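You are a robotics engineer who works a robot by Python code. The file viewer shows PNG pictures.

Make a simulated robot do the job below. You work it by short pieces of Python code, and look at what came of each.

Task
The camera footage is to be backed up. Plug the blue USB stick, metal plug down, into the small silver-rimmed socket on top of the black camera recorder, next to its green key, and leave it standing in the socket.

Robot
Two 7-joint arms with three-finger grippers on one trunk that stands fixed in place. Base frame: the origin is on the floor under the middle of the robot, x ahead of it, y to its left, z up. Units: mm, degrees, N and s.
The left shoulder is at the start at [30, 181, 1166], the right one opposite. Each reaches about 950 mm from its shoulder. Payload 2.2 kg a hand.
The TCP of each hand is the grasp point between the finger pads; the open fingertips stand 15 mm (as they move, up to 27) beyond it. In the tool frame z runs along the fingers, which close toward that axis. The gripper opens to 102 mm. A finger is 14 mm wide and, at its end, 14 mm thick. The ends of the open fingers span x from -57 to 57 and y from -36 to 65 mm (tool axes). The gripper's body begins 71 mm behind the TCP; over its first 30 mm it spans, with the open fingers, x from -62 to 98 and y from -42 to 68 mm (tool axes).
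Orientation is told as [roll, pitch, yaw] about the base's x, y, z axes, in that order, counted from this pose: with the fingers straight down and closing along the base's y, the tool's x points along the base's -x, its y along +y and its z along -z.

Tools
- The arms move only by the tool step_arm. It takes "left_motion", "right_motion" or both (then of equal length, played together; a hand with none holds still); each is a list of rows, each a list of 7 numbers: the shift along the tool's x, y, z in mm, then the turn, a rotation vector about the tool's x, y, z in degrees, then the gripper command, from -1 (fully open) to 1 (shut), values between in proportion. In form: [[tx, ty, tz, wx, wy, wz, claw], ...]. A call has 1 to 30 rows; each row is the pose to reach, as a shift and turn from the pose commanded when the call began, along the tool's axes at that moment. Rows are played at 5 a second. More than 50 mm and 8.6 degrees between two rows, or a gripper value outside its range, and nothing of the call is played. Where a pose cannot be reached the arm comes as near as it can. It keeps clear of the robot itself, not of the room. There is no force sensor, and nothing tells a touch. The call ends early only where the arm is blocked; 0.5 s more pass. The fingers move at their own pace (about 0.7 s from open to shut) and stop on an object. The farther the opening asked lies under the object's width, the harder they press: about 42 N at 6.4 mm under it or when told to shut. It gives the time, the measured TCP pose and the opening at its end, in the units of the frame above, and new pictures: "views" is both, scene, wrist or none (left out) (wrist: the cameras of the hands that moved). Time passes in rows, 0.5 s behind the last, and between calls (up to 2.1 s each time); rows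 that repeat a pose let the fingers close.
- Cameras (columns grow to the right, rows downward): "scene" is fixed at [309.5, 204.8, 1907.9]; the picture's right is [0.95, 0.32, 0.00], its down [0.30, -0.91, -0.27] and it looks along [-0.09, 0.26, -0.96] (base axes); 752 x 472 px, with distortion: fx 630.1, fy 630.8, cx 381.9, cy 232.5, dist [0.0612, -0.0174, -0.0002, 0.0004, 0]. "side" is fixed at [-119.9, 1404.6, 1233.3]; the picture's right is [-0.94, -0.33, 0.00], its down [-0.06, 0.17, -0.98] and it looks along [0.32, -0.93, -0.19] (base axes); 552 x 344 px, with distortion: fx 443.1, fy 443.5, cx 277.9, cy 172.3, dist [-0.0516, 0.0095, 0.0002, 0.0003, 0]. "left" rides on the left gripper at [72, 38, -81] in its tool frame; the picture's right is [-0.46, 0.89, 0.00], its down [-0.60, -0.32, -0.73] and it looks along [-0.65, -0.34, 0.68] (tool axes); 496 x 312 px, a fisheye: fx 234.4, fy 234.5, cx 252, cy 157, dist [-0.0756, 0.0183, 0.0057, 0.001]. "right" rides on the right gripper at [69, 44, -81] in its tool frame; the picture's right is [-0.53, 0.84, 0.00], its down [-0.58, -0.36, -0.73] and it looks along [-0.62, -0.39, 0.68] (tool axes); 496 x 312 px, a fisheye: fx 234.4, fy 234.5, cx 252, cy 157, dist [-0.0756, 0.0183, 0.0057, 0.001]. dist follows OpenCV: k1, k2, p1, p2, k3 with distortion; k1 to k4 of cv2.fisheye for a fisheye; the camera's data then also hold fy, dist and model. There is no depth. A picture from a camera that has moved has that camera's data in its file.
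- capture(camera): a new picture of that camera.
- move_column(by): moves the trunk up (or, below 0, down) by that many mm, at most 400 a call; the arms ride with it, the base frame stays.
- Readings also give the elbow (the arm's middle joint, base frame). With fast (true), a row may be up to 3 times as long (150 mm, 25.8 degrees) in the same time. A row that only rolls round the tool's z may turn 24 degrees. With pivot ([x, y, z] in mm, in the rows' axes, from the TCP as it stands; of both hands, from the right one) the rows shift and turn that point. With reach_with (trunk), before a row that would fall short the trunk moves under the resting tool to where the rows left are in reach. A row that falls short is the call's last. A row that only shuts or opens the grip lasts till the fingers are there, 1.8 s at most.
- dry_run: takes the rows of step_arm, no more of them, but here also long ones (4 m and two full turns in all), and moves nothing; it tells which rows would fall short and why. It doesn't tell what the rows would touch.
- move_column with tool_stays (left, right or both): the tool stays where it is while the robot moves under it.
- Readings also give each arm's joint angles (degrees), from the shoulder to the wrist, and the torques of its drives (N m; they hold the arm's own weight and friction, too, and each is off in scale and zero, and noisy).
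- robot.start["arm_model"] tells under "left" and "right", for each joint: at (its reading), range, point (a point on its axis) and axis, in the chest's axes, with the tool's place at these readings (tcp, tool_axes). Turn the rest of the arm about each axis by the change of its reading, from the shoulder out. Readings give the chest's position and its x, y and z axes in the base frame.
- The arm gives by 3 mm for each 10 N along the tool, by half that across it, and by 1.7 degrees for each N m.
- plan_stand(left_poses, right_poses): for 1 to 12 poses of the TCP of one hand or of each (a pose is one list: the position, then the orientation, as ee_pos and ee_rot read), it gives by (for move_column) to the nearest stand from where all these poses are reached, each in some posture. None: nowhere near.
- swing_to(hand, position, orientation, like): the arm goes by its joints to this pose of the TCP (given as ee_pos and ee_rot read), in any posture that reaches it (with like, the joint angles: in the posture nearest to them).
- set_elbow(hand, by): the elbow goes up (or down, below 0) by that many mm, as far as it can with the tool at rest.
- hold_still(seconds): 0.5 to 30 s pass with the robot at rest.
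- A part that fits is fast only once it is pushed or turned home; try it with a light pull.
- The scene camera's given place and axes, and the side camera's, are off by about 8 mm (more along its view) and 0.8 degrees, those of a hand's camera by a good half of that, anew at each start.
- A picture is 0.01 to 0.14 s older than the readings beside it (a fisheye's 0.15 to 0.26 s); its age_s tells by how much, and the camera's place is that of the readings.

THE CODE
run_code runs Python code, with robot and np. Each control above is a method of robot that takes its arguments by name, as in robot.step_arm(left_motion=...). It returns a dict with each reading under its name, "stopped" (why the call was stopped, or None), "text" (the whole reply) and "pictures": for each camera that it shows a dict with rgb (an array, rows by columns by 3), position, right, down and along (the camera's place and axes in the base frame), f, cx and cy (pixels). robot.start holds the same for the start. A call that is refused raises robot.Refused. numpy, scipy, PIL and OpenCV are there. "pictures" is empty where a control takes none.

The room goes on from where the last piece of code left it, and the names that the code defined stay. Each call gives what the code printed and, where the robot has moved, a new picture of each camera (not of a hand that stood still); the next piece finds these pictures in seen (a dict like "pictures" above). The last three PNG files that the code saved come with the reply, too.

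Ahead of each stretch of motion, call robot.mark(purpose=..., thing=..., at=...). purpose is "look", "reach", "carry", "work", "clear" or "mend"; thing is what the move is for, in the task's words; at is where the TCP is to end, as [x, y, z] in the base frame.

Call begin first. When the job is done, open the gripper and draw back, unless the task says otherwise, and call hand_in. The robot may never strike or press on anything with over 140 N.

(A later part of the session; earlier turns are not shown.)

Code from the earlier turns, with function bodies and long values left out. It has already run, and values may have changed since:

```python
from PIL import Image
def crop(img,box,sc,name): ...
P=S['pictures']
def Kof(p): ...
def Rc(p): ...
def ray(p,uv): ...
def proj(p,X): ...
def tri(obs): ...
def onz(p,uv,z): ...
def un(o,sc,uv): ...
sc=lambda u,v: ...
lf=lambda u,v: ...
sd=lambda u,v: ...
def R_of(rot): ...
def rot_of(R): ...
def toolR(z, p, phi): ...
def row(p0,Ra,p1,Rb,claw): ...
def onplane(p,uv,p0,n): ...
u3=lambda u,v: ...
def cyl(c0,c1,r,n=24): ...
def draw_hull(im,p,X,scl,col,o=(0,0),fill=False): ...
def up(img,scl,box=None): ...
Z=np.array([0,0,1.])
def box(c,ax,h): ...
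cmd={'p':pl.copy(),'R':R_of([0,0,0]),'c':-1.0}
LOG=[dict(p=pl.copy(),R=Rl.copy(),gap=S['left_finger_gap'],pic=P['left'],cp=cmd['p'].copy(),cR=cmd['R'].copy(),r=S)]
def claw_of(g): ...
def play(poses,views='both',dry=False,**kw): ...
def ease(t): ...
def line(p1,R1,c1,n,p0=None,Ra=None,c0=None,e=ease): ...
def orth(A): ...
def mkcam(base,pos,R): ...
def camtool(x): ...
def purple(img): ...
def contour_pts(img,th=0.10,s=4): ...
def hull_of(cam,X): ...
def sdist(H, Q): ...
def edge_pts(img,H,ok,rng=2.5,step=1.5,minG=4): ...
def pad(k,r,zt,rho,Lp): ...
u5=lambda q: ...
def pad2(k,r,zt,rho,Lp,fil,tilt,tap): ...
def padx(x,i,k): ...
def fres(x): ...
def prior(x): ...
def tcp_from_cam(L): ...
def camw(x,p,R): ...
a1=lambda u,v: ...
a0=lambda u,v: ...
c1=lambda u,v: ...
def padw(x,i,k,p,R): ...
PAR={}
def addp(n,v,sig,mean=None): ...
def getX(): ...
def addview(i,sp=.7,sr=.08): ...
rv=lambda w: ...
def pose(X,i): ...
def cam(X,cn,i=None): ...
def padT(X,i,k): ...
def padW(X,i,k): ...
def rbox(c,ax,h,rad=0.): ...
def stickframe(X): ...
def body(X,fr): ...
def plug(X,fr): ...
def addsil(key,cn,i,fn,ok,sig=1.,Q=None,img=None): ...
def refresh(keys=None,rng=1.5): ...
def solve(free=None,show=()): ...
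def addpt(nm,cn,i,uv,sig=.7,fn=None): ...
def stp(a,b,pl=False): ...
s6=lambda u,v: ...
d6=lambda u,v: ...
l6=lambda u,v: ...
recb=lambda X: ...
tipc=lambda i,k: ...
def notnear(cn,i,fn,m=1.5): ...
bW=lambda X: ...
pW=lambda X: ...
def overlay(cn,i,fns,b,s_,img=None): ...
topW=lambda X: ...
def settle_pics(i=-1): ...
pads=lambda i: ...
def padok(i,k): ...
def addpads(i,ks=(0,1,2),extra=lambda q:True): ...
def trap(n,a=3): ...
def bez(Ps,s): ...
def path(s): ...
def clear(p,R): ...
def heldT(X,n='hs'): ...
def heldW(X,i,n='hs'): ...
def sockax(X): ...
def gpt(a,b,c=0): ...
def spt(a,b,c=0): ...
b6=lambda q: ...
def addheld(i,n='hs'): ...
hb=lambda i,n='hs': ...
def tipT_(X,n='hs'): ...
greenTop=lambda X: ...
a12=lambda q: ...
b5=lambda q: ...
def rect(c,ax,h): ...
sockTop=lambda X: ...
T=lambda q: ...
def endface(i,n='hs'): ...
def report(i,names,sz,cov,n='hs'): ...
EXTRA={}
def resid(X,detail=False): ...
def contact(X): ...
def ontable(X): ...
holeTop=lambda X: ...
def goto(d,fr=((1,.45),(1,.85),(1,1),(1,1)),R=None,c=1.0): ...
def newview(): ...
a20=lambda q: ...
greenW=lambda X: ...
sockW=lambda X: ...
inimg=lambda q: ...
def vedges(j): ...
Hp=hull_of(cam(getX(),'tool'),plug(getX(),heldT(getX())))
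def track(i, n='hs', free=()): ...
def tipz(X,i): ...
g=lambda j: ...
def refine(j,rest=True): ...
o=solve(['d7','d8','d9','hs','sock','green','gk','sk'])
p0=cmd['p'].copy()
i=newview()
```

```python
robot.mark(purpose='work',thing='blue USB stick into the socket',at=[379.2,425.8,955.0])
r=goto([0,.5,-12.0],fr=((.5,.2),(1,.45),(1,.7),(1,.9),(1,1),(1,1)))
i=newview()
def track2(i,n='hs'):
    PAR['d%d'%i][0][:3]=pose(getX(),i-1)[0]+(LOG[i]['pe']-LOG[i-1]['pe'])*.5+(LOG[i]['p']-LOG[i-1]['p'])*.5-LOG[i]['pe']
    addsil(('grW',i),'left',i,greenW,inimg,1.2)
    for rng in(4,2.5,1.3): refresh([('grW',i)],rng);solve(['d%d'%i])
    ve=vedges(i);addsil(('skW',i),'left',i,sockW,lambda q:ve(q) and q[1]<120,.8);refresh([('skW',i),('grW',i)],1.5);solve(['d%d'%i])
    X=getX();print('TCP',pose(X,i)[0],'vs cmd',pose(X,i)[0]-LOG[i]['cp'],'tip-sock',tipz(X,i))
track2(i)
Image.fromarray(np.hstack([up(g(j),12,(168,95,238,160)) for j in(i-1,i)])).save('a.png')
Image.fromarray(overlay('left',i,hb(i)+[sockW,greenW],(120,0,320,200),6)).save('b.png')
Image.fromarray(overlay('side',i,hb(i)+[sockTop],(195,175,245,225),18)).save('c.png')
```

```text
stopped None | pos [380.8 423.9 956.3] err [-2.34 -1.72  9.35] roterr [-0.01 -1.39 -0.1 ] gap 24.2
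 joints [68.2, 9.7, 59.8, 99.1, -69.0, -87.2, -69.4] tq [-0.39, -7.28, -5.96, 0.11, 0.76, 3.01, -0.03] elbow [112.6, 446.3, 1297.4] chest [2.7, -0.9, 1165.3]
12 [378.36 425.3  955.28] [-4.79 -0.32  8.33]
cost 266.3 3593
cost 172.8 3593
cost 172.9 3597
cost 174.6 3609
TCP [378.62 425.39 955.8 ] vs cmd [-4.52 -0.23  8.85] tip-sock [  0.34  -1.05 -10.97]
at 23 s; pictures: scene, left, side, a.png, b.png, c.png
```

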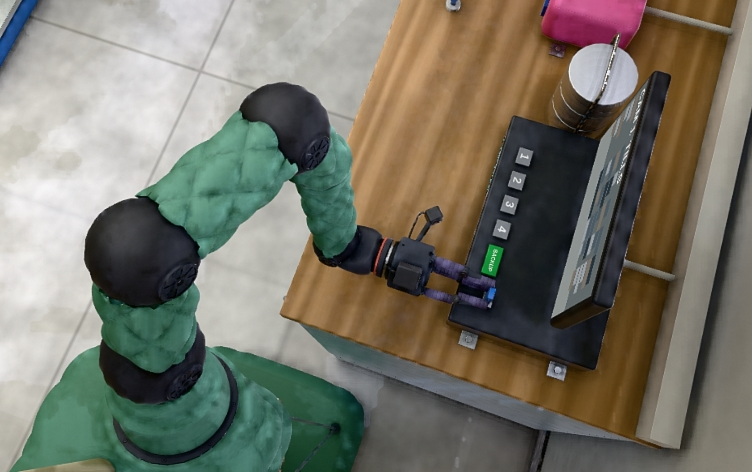

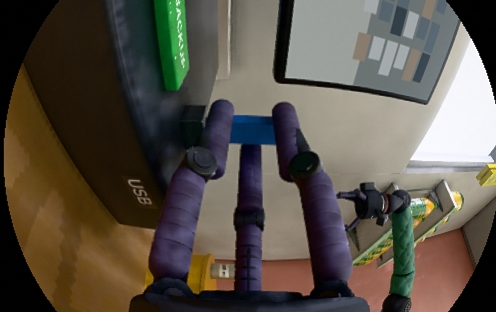

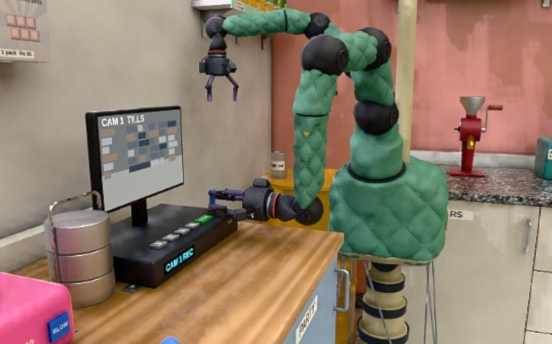

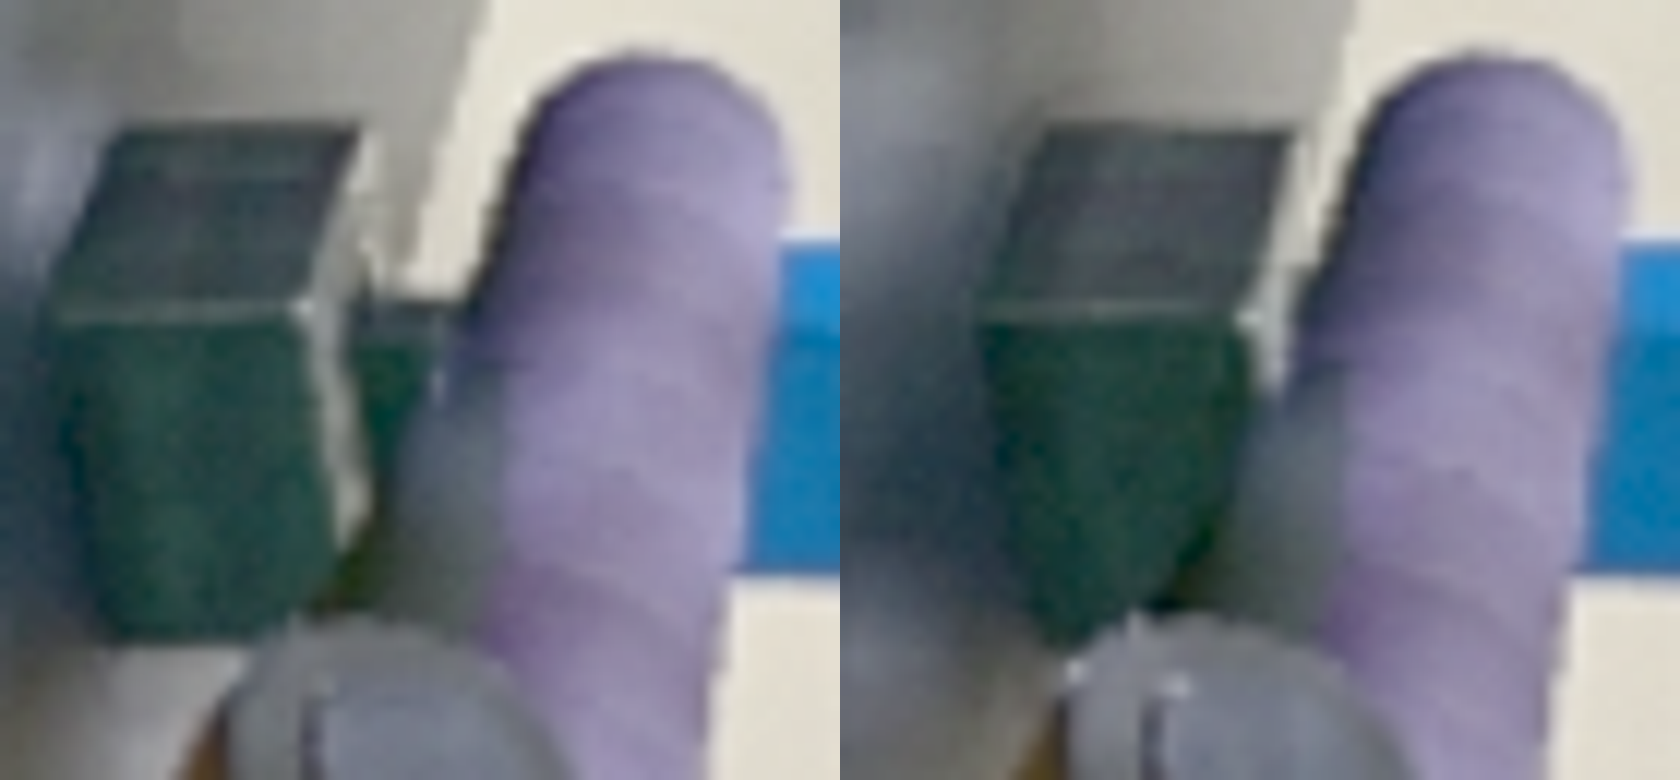

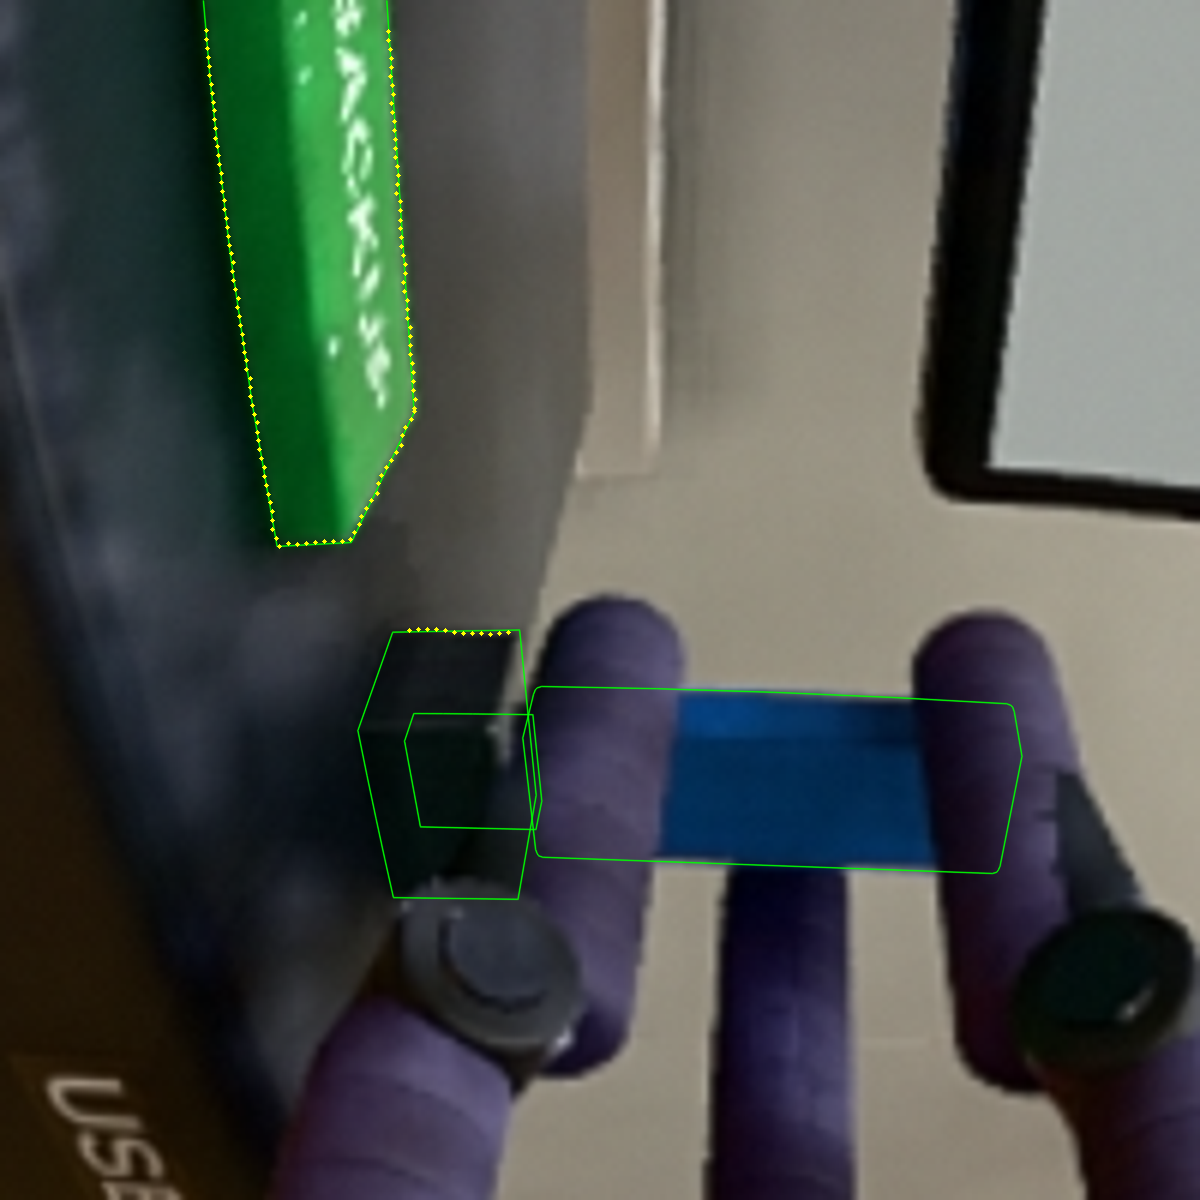

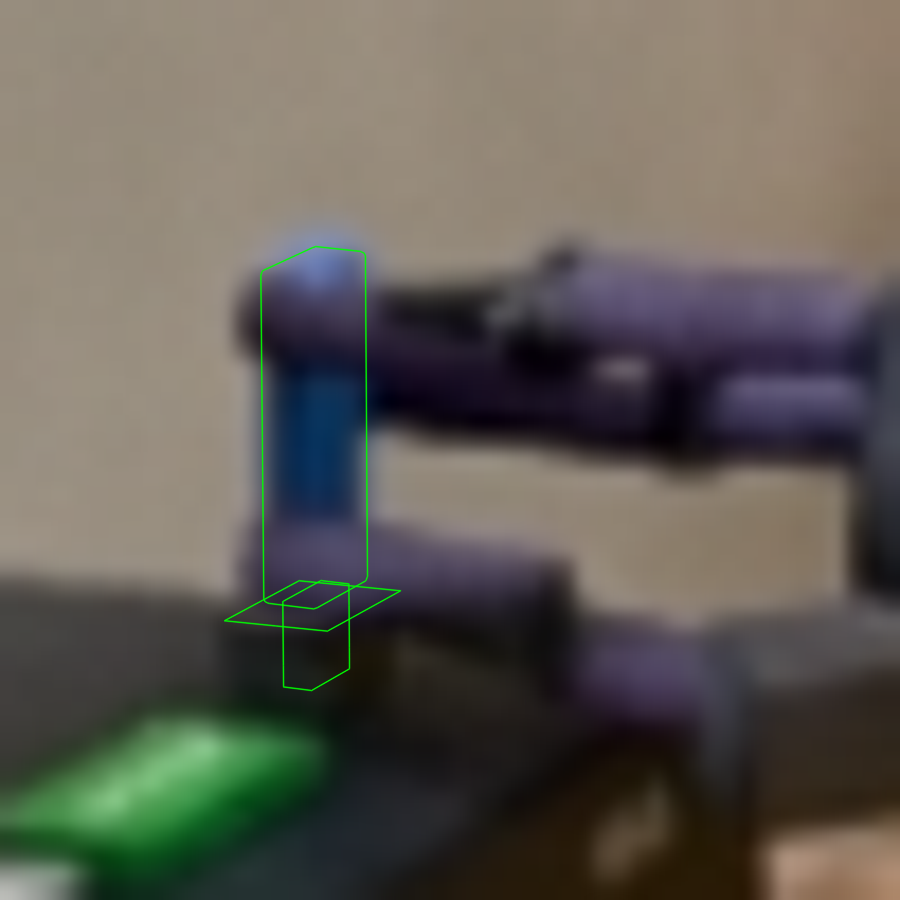

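```python
robot.mark(purpose='work',thing='blue USB stick into the socket',at=[378.8,425.6,955.0])
r=goto([0,0,-4.5],fr=((1,.5),(1,1),(1,1)))
i=newview();track2(i)
Image.fromarray(np.hstack([up(g(j),12,(168,95,238,160)) for j in(i-1,i)])).save('a.png')
Image.fromarray(np.hstack([overlay('side',j,hb(j)+[sockTop],(200,178,230,222),18) for j in(11,12,13)])).save('c.png')
```

```text
stopped None | pos [380.4 424.  955.8] err [-2.74 -1.62 13.35] roterr [-0.03 -2.25 -0.1 ] gap 24.2
 joints [68.3, 10.5, 60.0, 98.3, -69.2, -88.1, -69.6] tq [0.25, -2.94, -0.78, 1.61, 1.2, 5.53, -0.12] elbow [112.0, 448.8, 1293.5] chest [1.5, -0.2, 1164.1]
13 [378.98 425.1  955.33] [-4.16 -0.53 12.89]
cost 243.1 3730
cost 177.7 3729
cost 177.5 3736
cost 177.9 3749
TCP [378.75 425.26 955.12] vs cmd [-4.39 -0.36 12.67] tip-sock [  1.04  -1.12 -11.25]
at 24 s; pictures: scene, side, a.png, c.png
```

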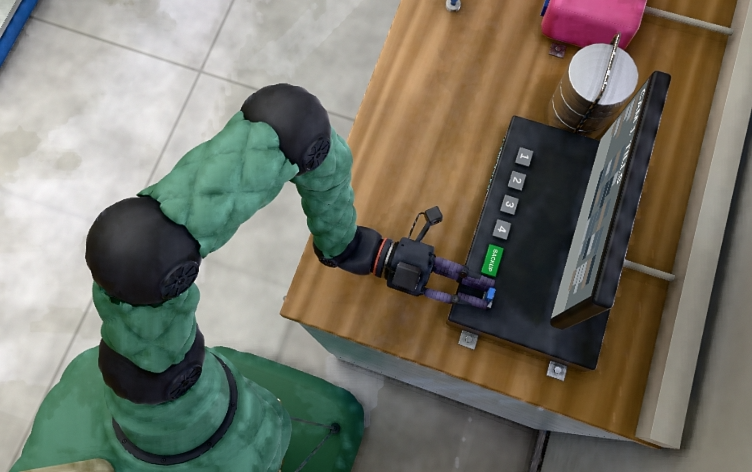

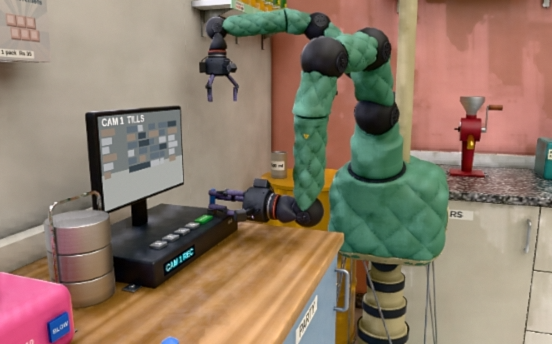

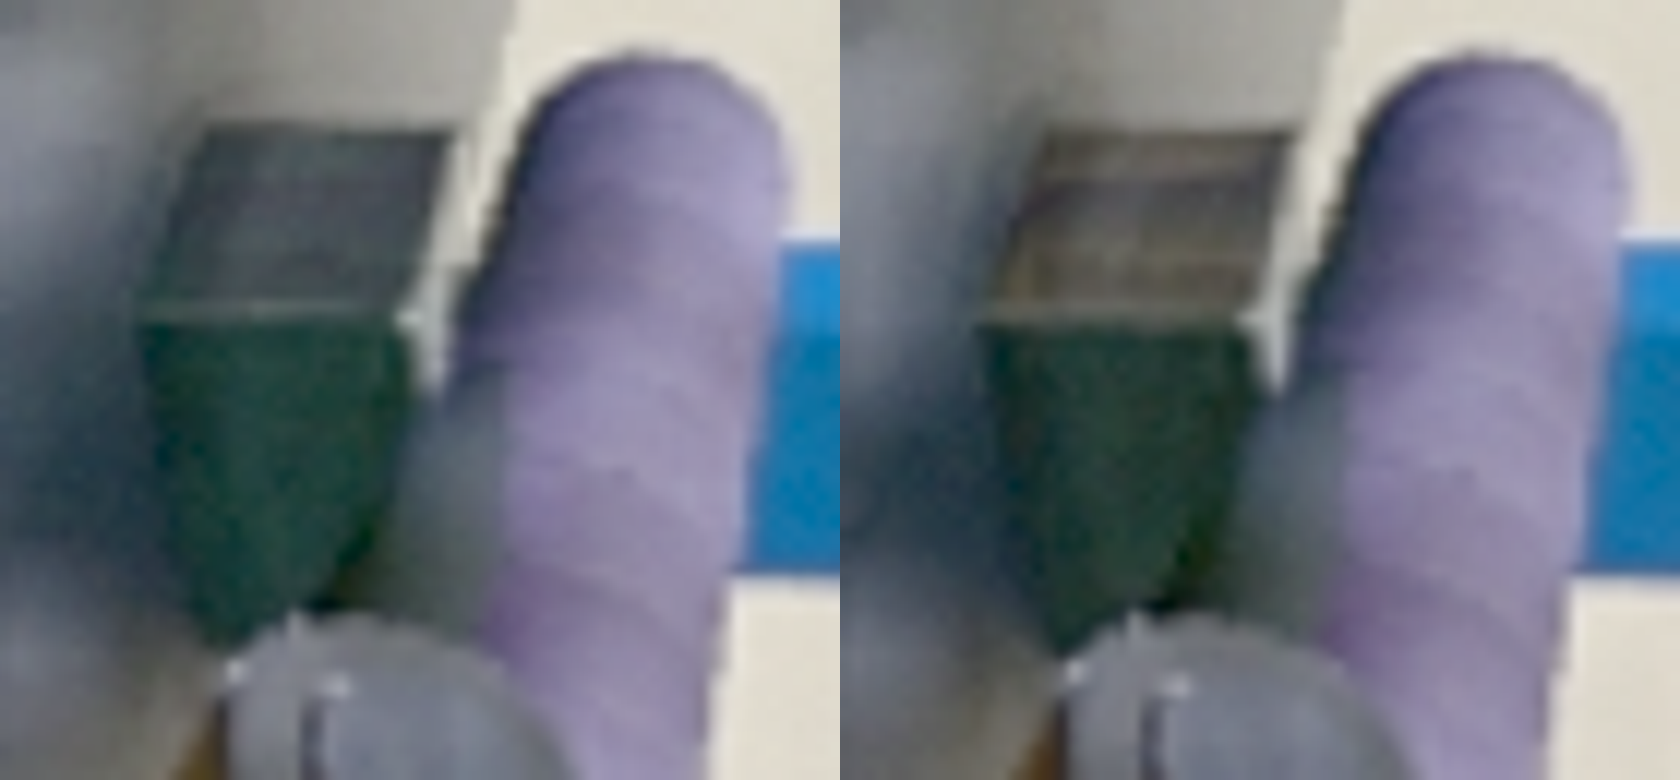

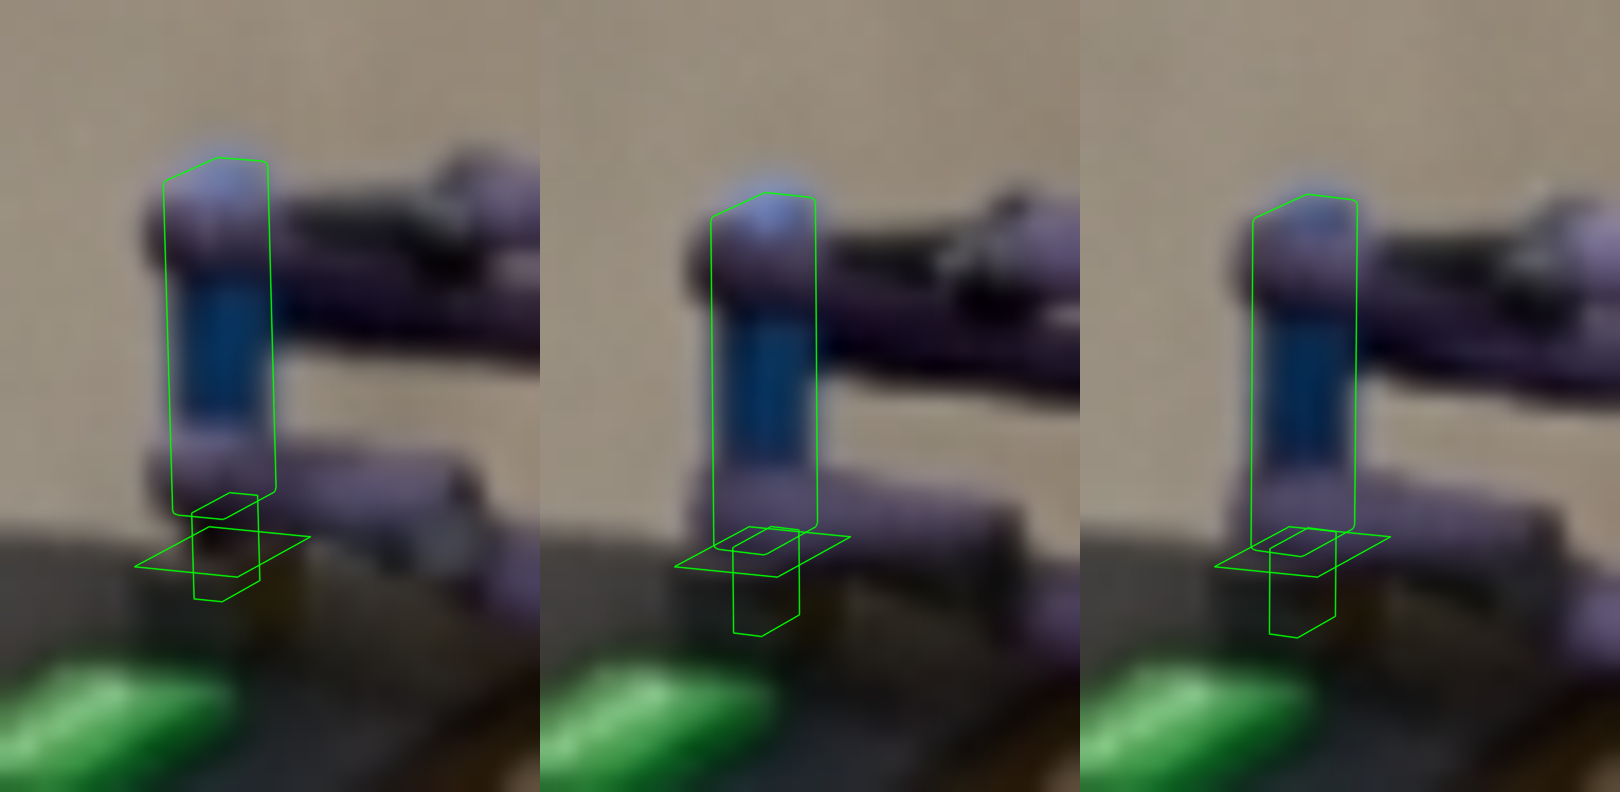

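```python
p0=cmd['p'].copy();R=cmd['R'];co=claw_of(37)
pu=p0+[0,0,11.2]
rel=[(p0+[0,0,6],R,1.0),(pu,R,1.0),(pu,R,1.0),(pu,R,co)]
back=[(pu+d,R,c) for d,c in(([-3,.7,1.5],co),([-10,1,4],co),([-24,1,10],co),([-44,1,22],co),([-63,1,38],co),([-77,1,53],-1.0),([-84,1,62],-1.0),([-86,1,65],-1.0))]
print(play(rel+back,dry=True)['text'])
end=back[-1][0]+[-4,-.5,0]
robot.mark(purpose='clear',thing='blue USB stick',at=[float(v) for v in end])
r=play(rel+back)
i=newview()
Image.fromarray(up(LOG[i]['pic']['rgb'],9,(135,45,275,145))).save('a.png')
Image.fromarray(up(LOG[i]['side']['rgb'],16,(185,170,255,230))).save('b.png')
Image.fromarray(up(LOG[i]['scene']['rgb'],14,(455,240,525,320))).save('c.png')
```

```text
every row is in reach
stopped None | pos [ 294.3  426.8 1017.8] err [-2.84  0.18 -0.85] roterr [0.1 0.  0.2] gap 100.0
 joints [83.0, -4.8, 56.9, 113.2, -83.2, -88.4, -65.6] tq [-1.08, -13.01, -13.12, -0.32, -0.13, -1.46, 0.0] elbow [49.5, 418.9, 1364.2] chest [2.3, 2.6, 1163.8]
14 [ 293.85  426.78 1018.8 ] [-3.29  0.16  0.16]
at 27 s; pictures: scene, left, side, a.png, b.png, c.png
```

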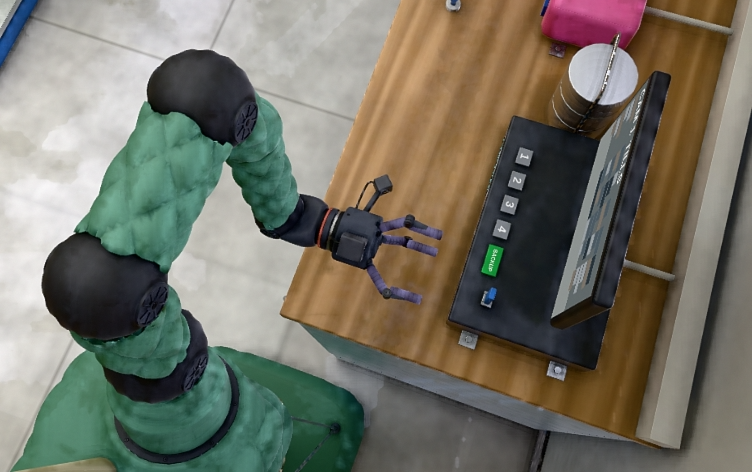

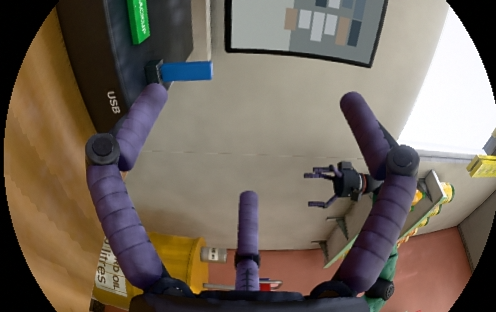

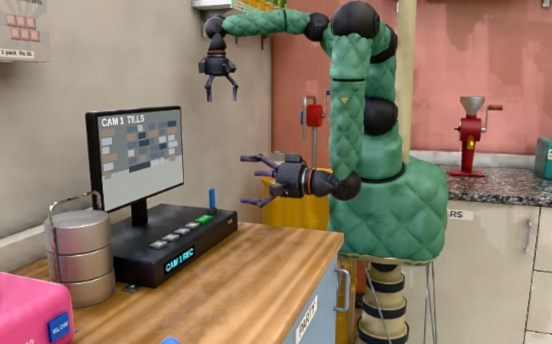

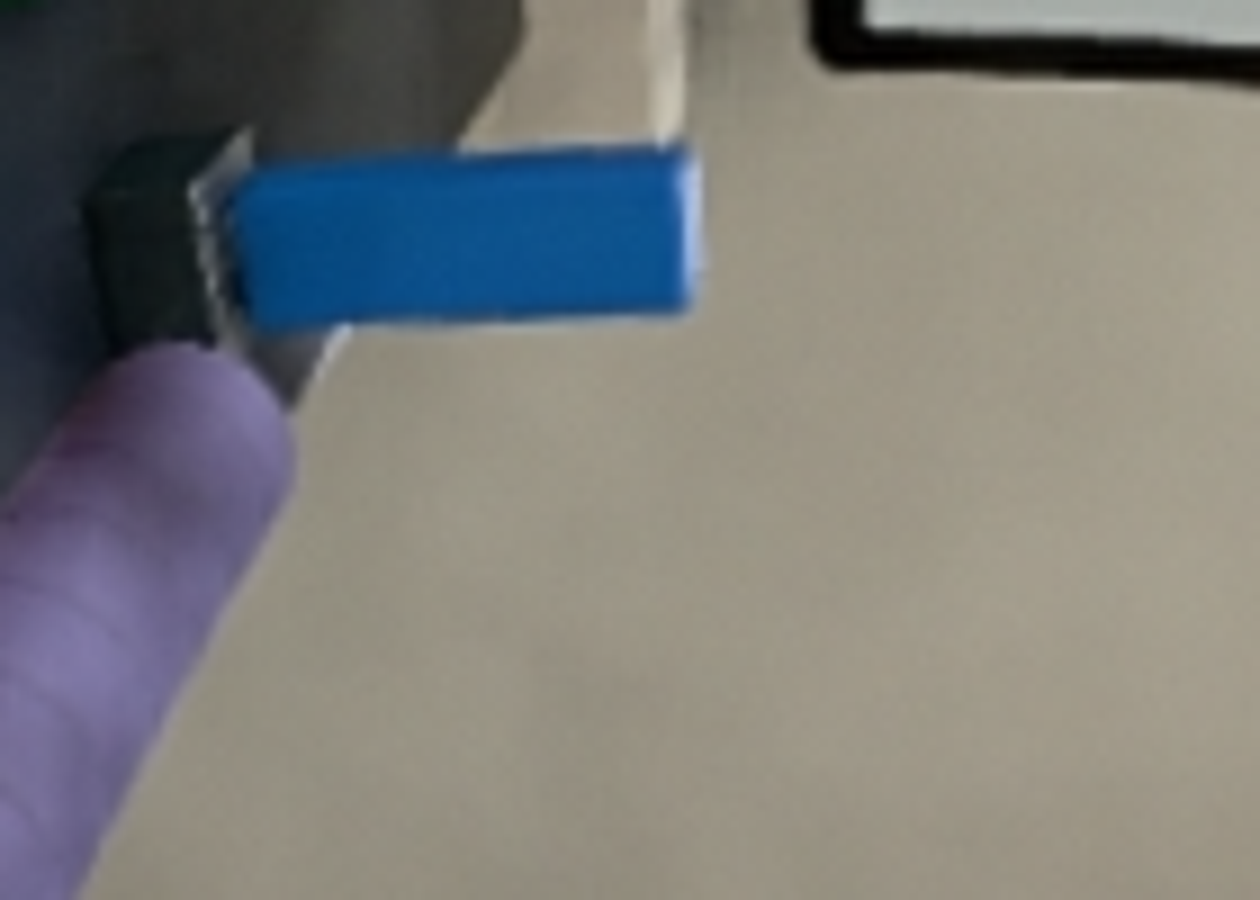

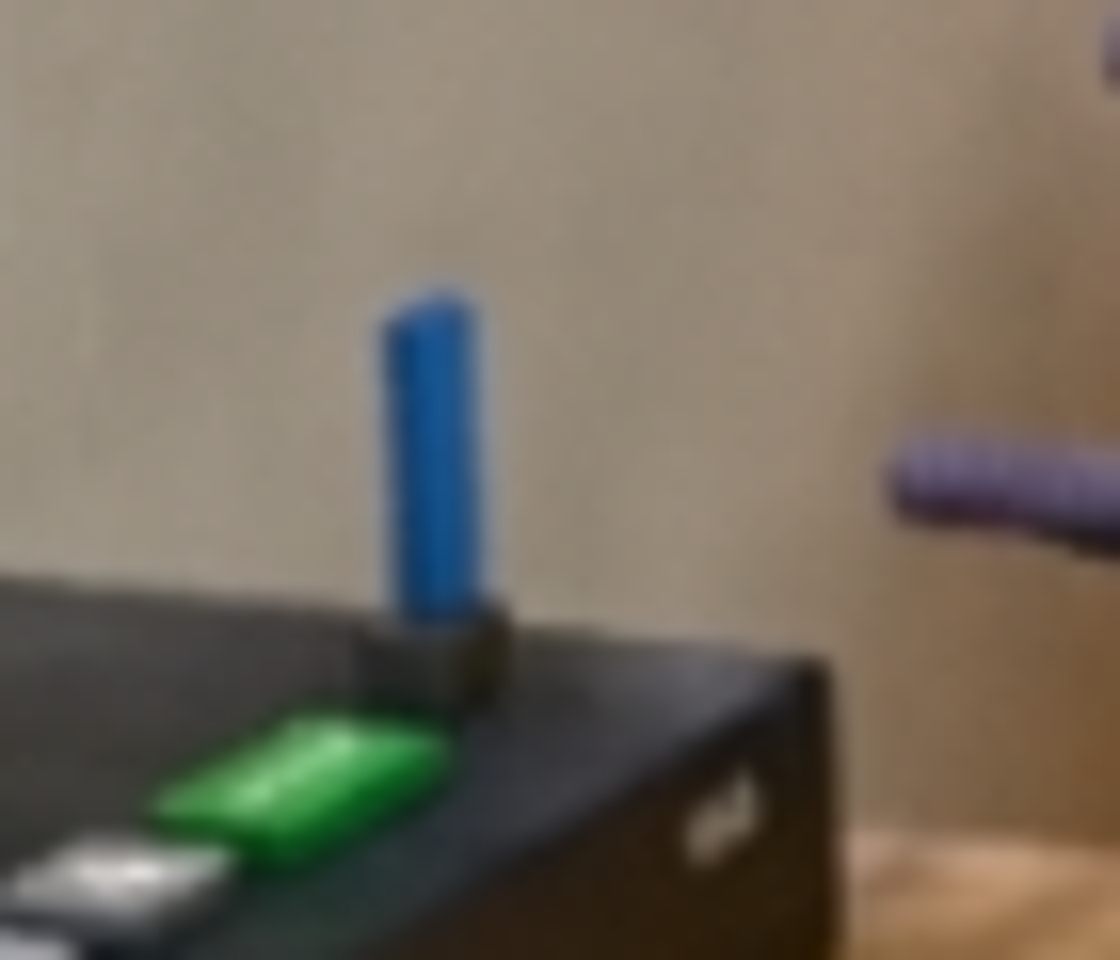

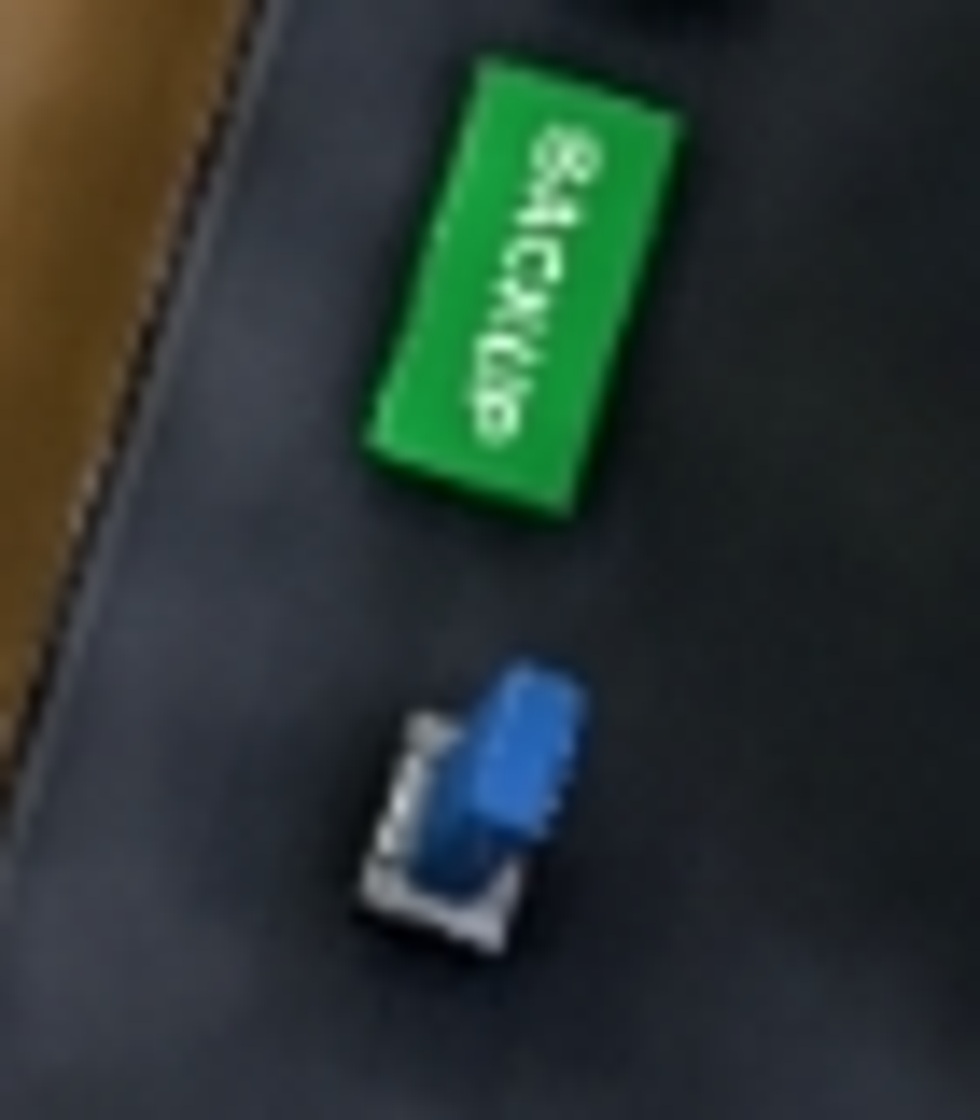

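```python
i=14
addsil(('grW',i),'left',i,greenW,inimg,1.2)
for rng in(4,2.5,1.3): refresh([('grW',i)],rng);solve(['d14'])
Ht=hull_of(cam(getX(),'tool'),padT(getX(),0,1))
addsil(('rim','left',i),'left',i,sockTop,lambda q:q[0]<162.5 and sdist(Ht,q[None])[0]>2,.8);refresh([('rim','left',i)],1.3);solve(['d14'])
addp('fin',[0,-.5,-11.5,0,0,0],[1,1,5,3,3,3])
def finF(X):
    f=X['fin'];A=rv(f[3:]);ax=[A@-Z,A@np.array([0,-1.,0]),A@np.array([1.,0,0])]
    return X['sock']+f[:3]-ax[0]*(X['dim'][0]/2+X['dim'][3]),ax
fb=lambda X:body(X,finF(X))
for cn in('left','side','scene'): addsil(('fin',cn),cn,i,fb,T,1.)
for rng in(2,1.3): refresh([('fin',c) for c in('left','side','scene')],rng);solve(['fin'],'all')
Image.fromarray(overlay('left',i,[fb,sockTop],(140,50,225,95),14)).save('a.png')
d=np.abs(LOG[i]['scene']['rgb'].astype(int)-P['scene']['rgb']).max(2)
Image.fromarray(np.clip(d*3,0,255).astype(np.uint8)).save('b.png')
```

```text
cost 220.6 3810
cost 183.6 3810
cost 181.4 3810
cost 183.8 3829
fin [ -0.14  -0.79 -11.92  -0.25   0.58   2.58] +- [0.57 0.41 0.24 0.57 0.74 2.11]
cost 200.0 3976
fin [ -0.55  -0.33 -11.9    0.19   0.91   1.28] +- [0.5  0.39 0.24 0.55 0.68 2.11]
cost 191.0 3975
at 27 s; pictures: a.png, b.png
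```

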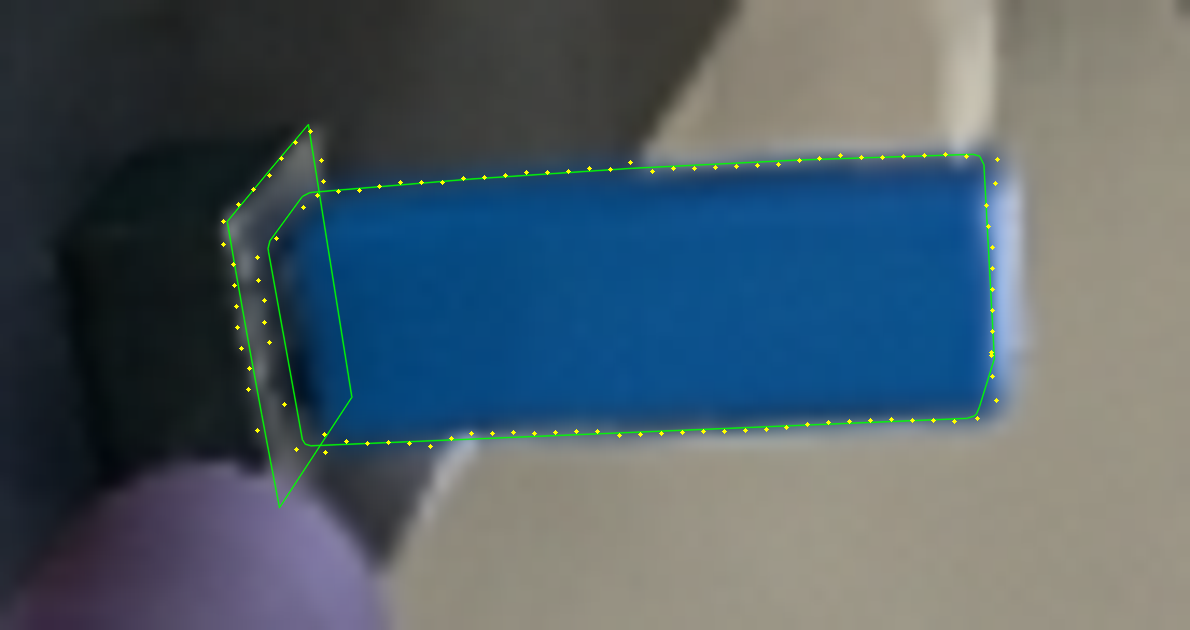

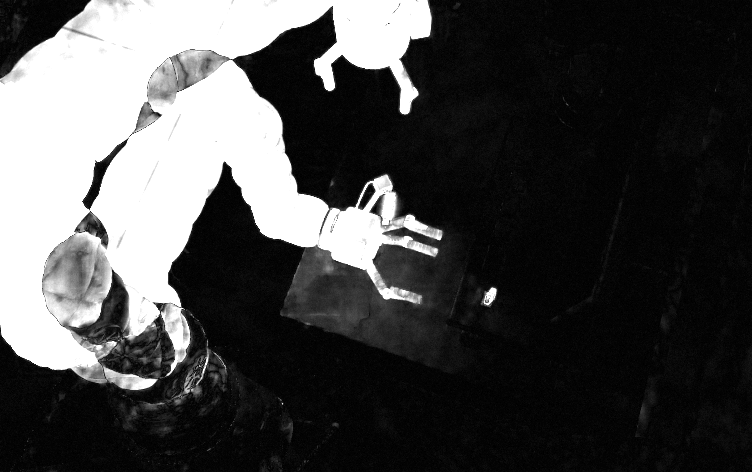

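```python
PAR['fin'][0][2]=-10.3
for it in range(2): refresh([('fin',c) for c in('left','side','scene')],.9);solve(['fin'],'all')
Image.fromarray(overlay('left',14,[fb,sockTop],(140,50,225,95),14)).save('a.png')
Image.fromarray(up(g(14),28,(143,54,178,90))).save('b.png')
```

```text
fin [ -0.2   -0.48 -10.33  -0.06   0.41   1.46] +- [0.52 0.39 0.29 0.55 0.7  2.1 ]
cost 185.9 3969
fin [ -0.07  -0.5  -10.35  -0.07   0.29   1.35] +- [0.53 0.39 0.28 0.55 0.71 2.1 ]
cost 185.7 3969
at 27 s; pictures: a.png, b.png
```

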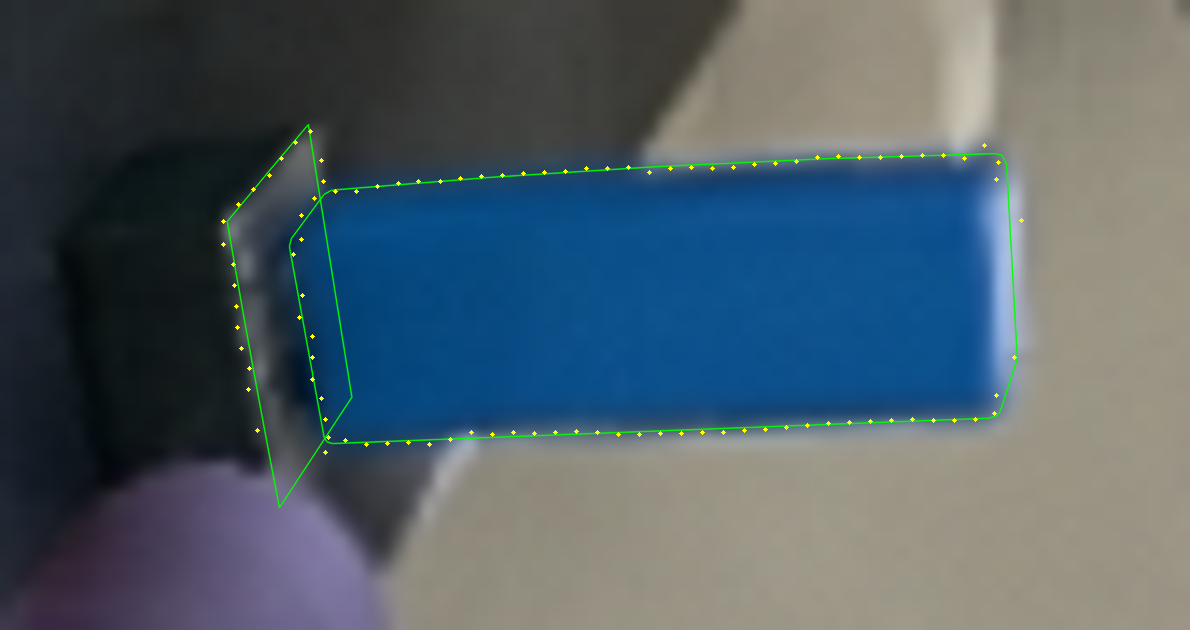

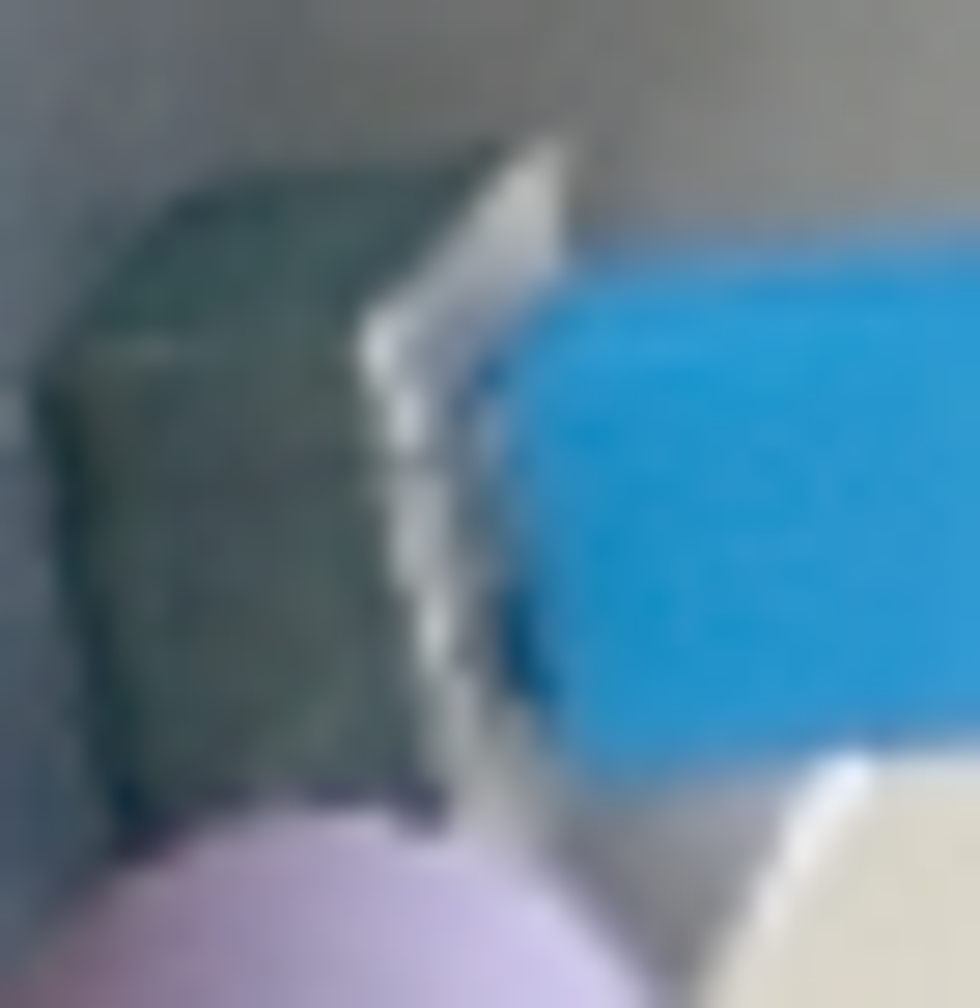

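Request:
hand_in()

```text
Handed in.
```

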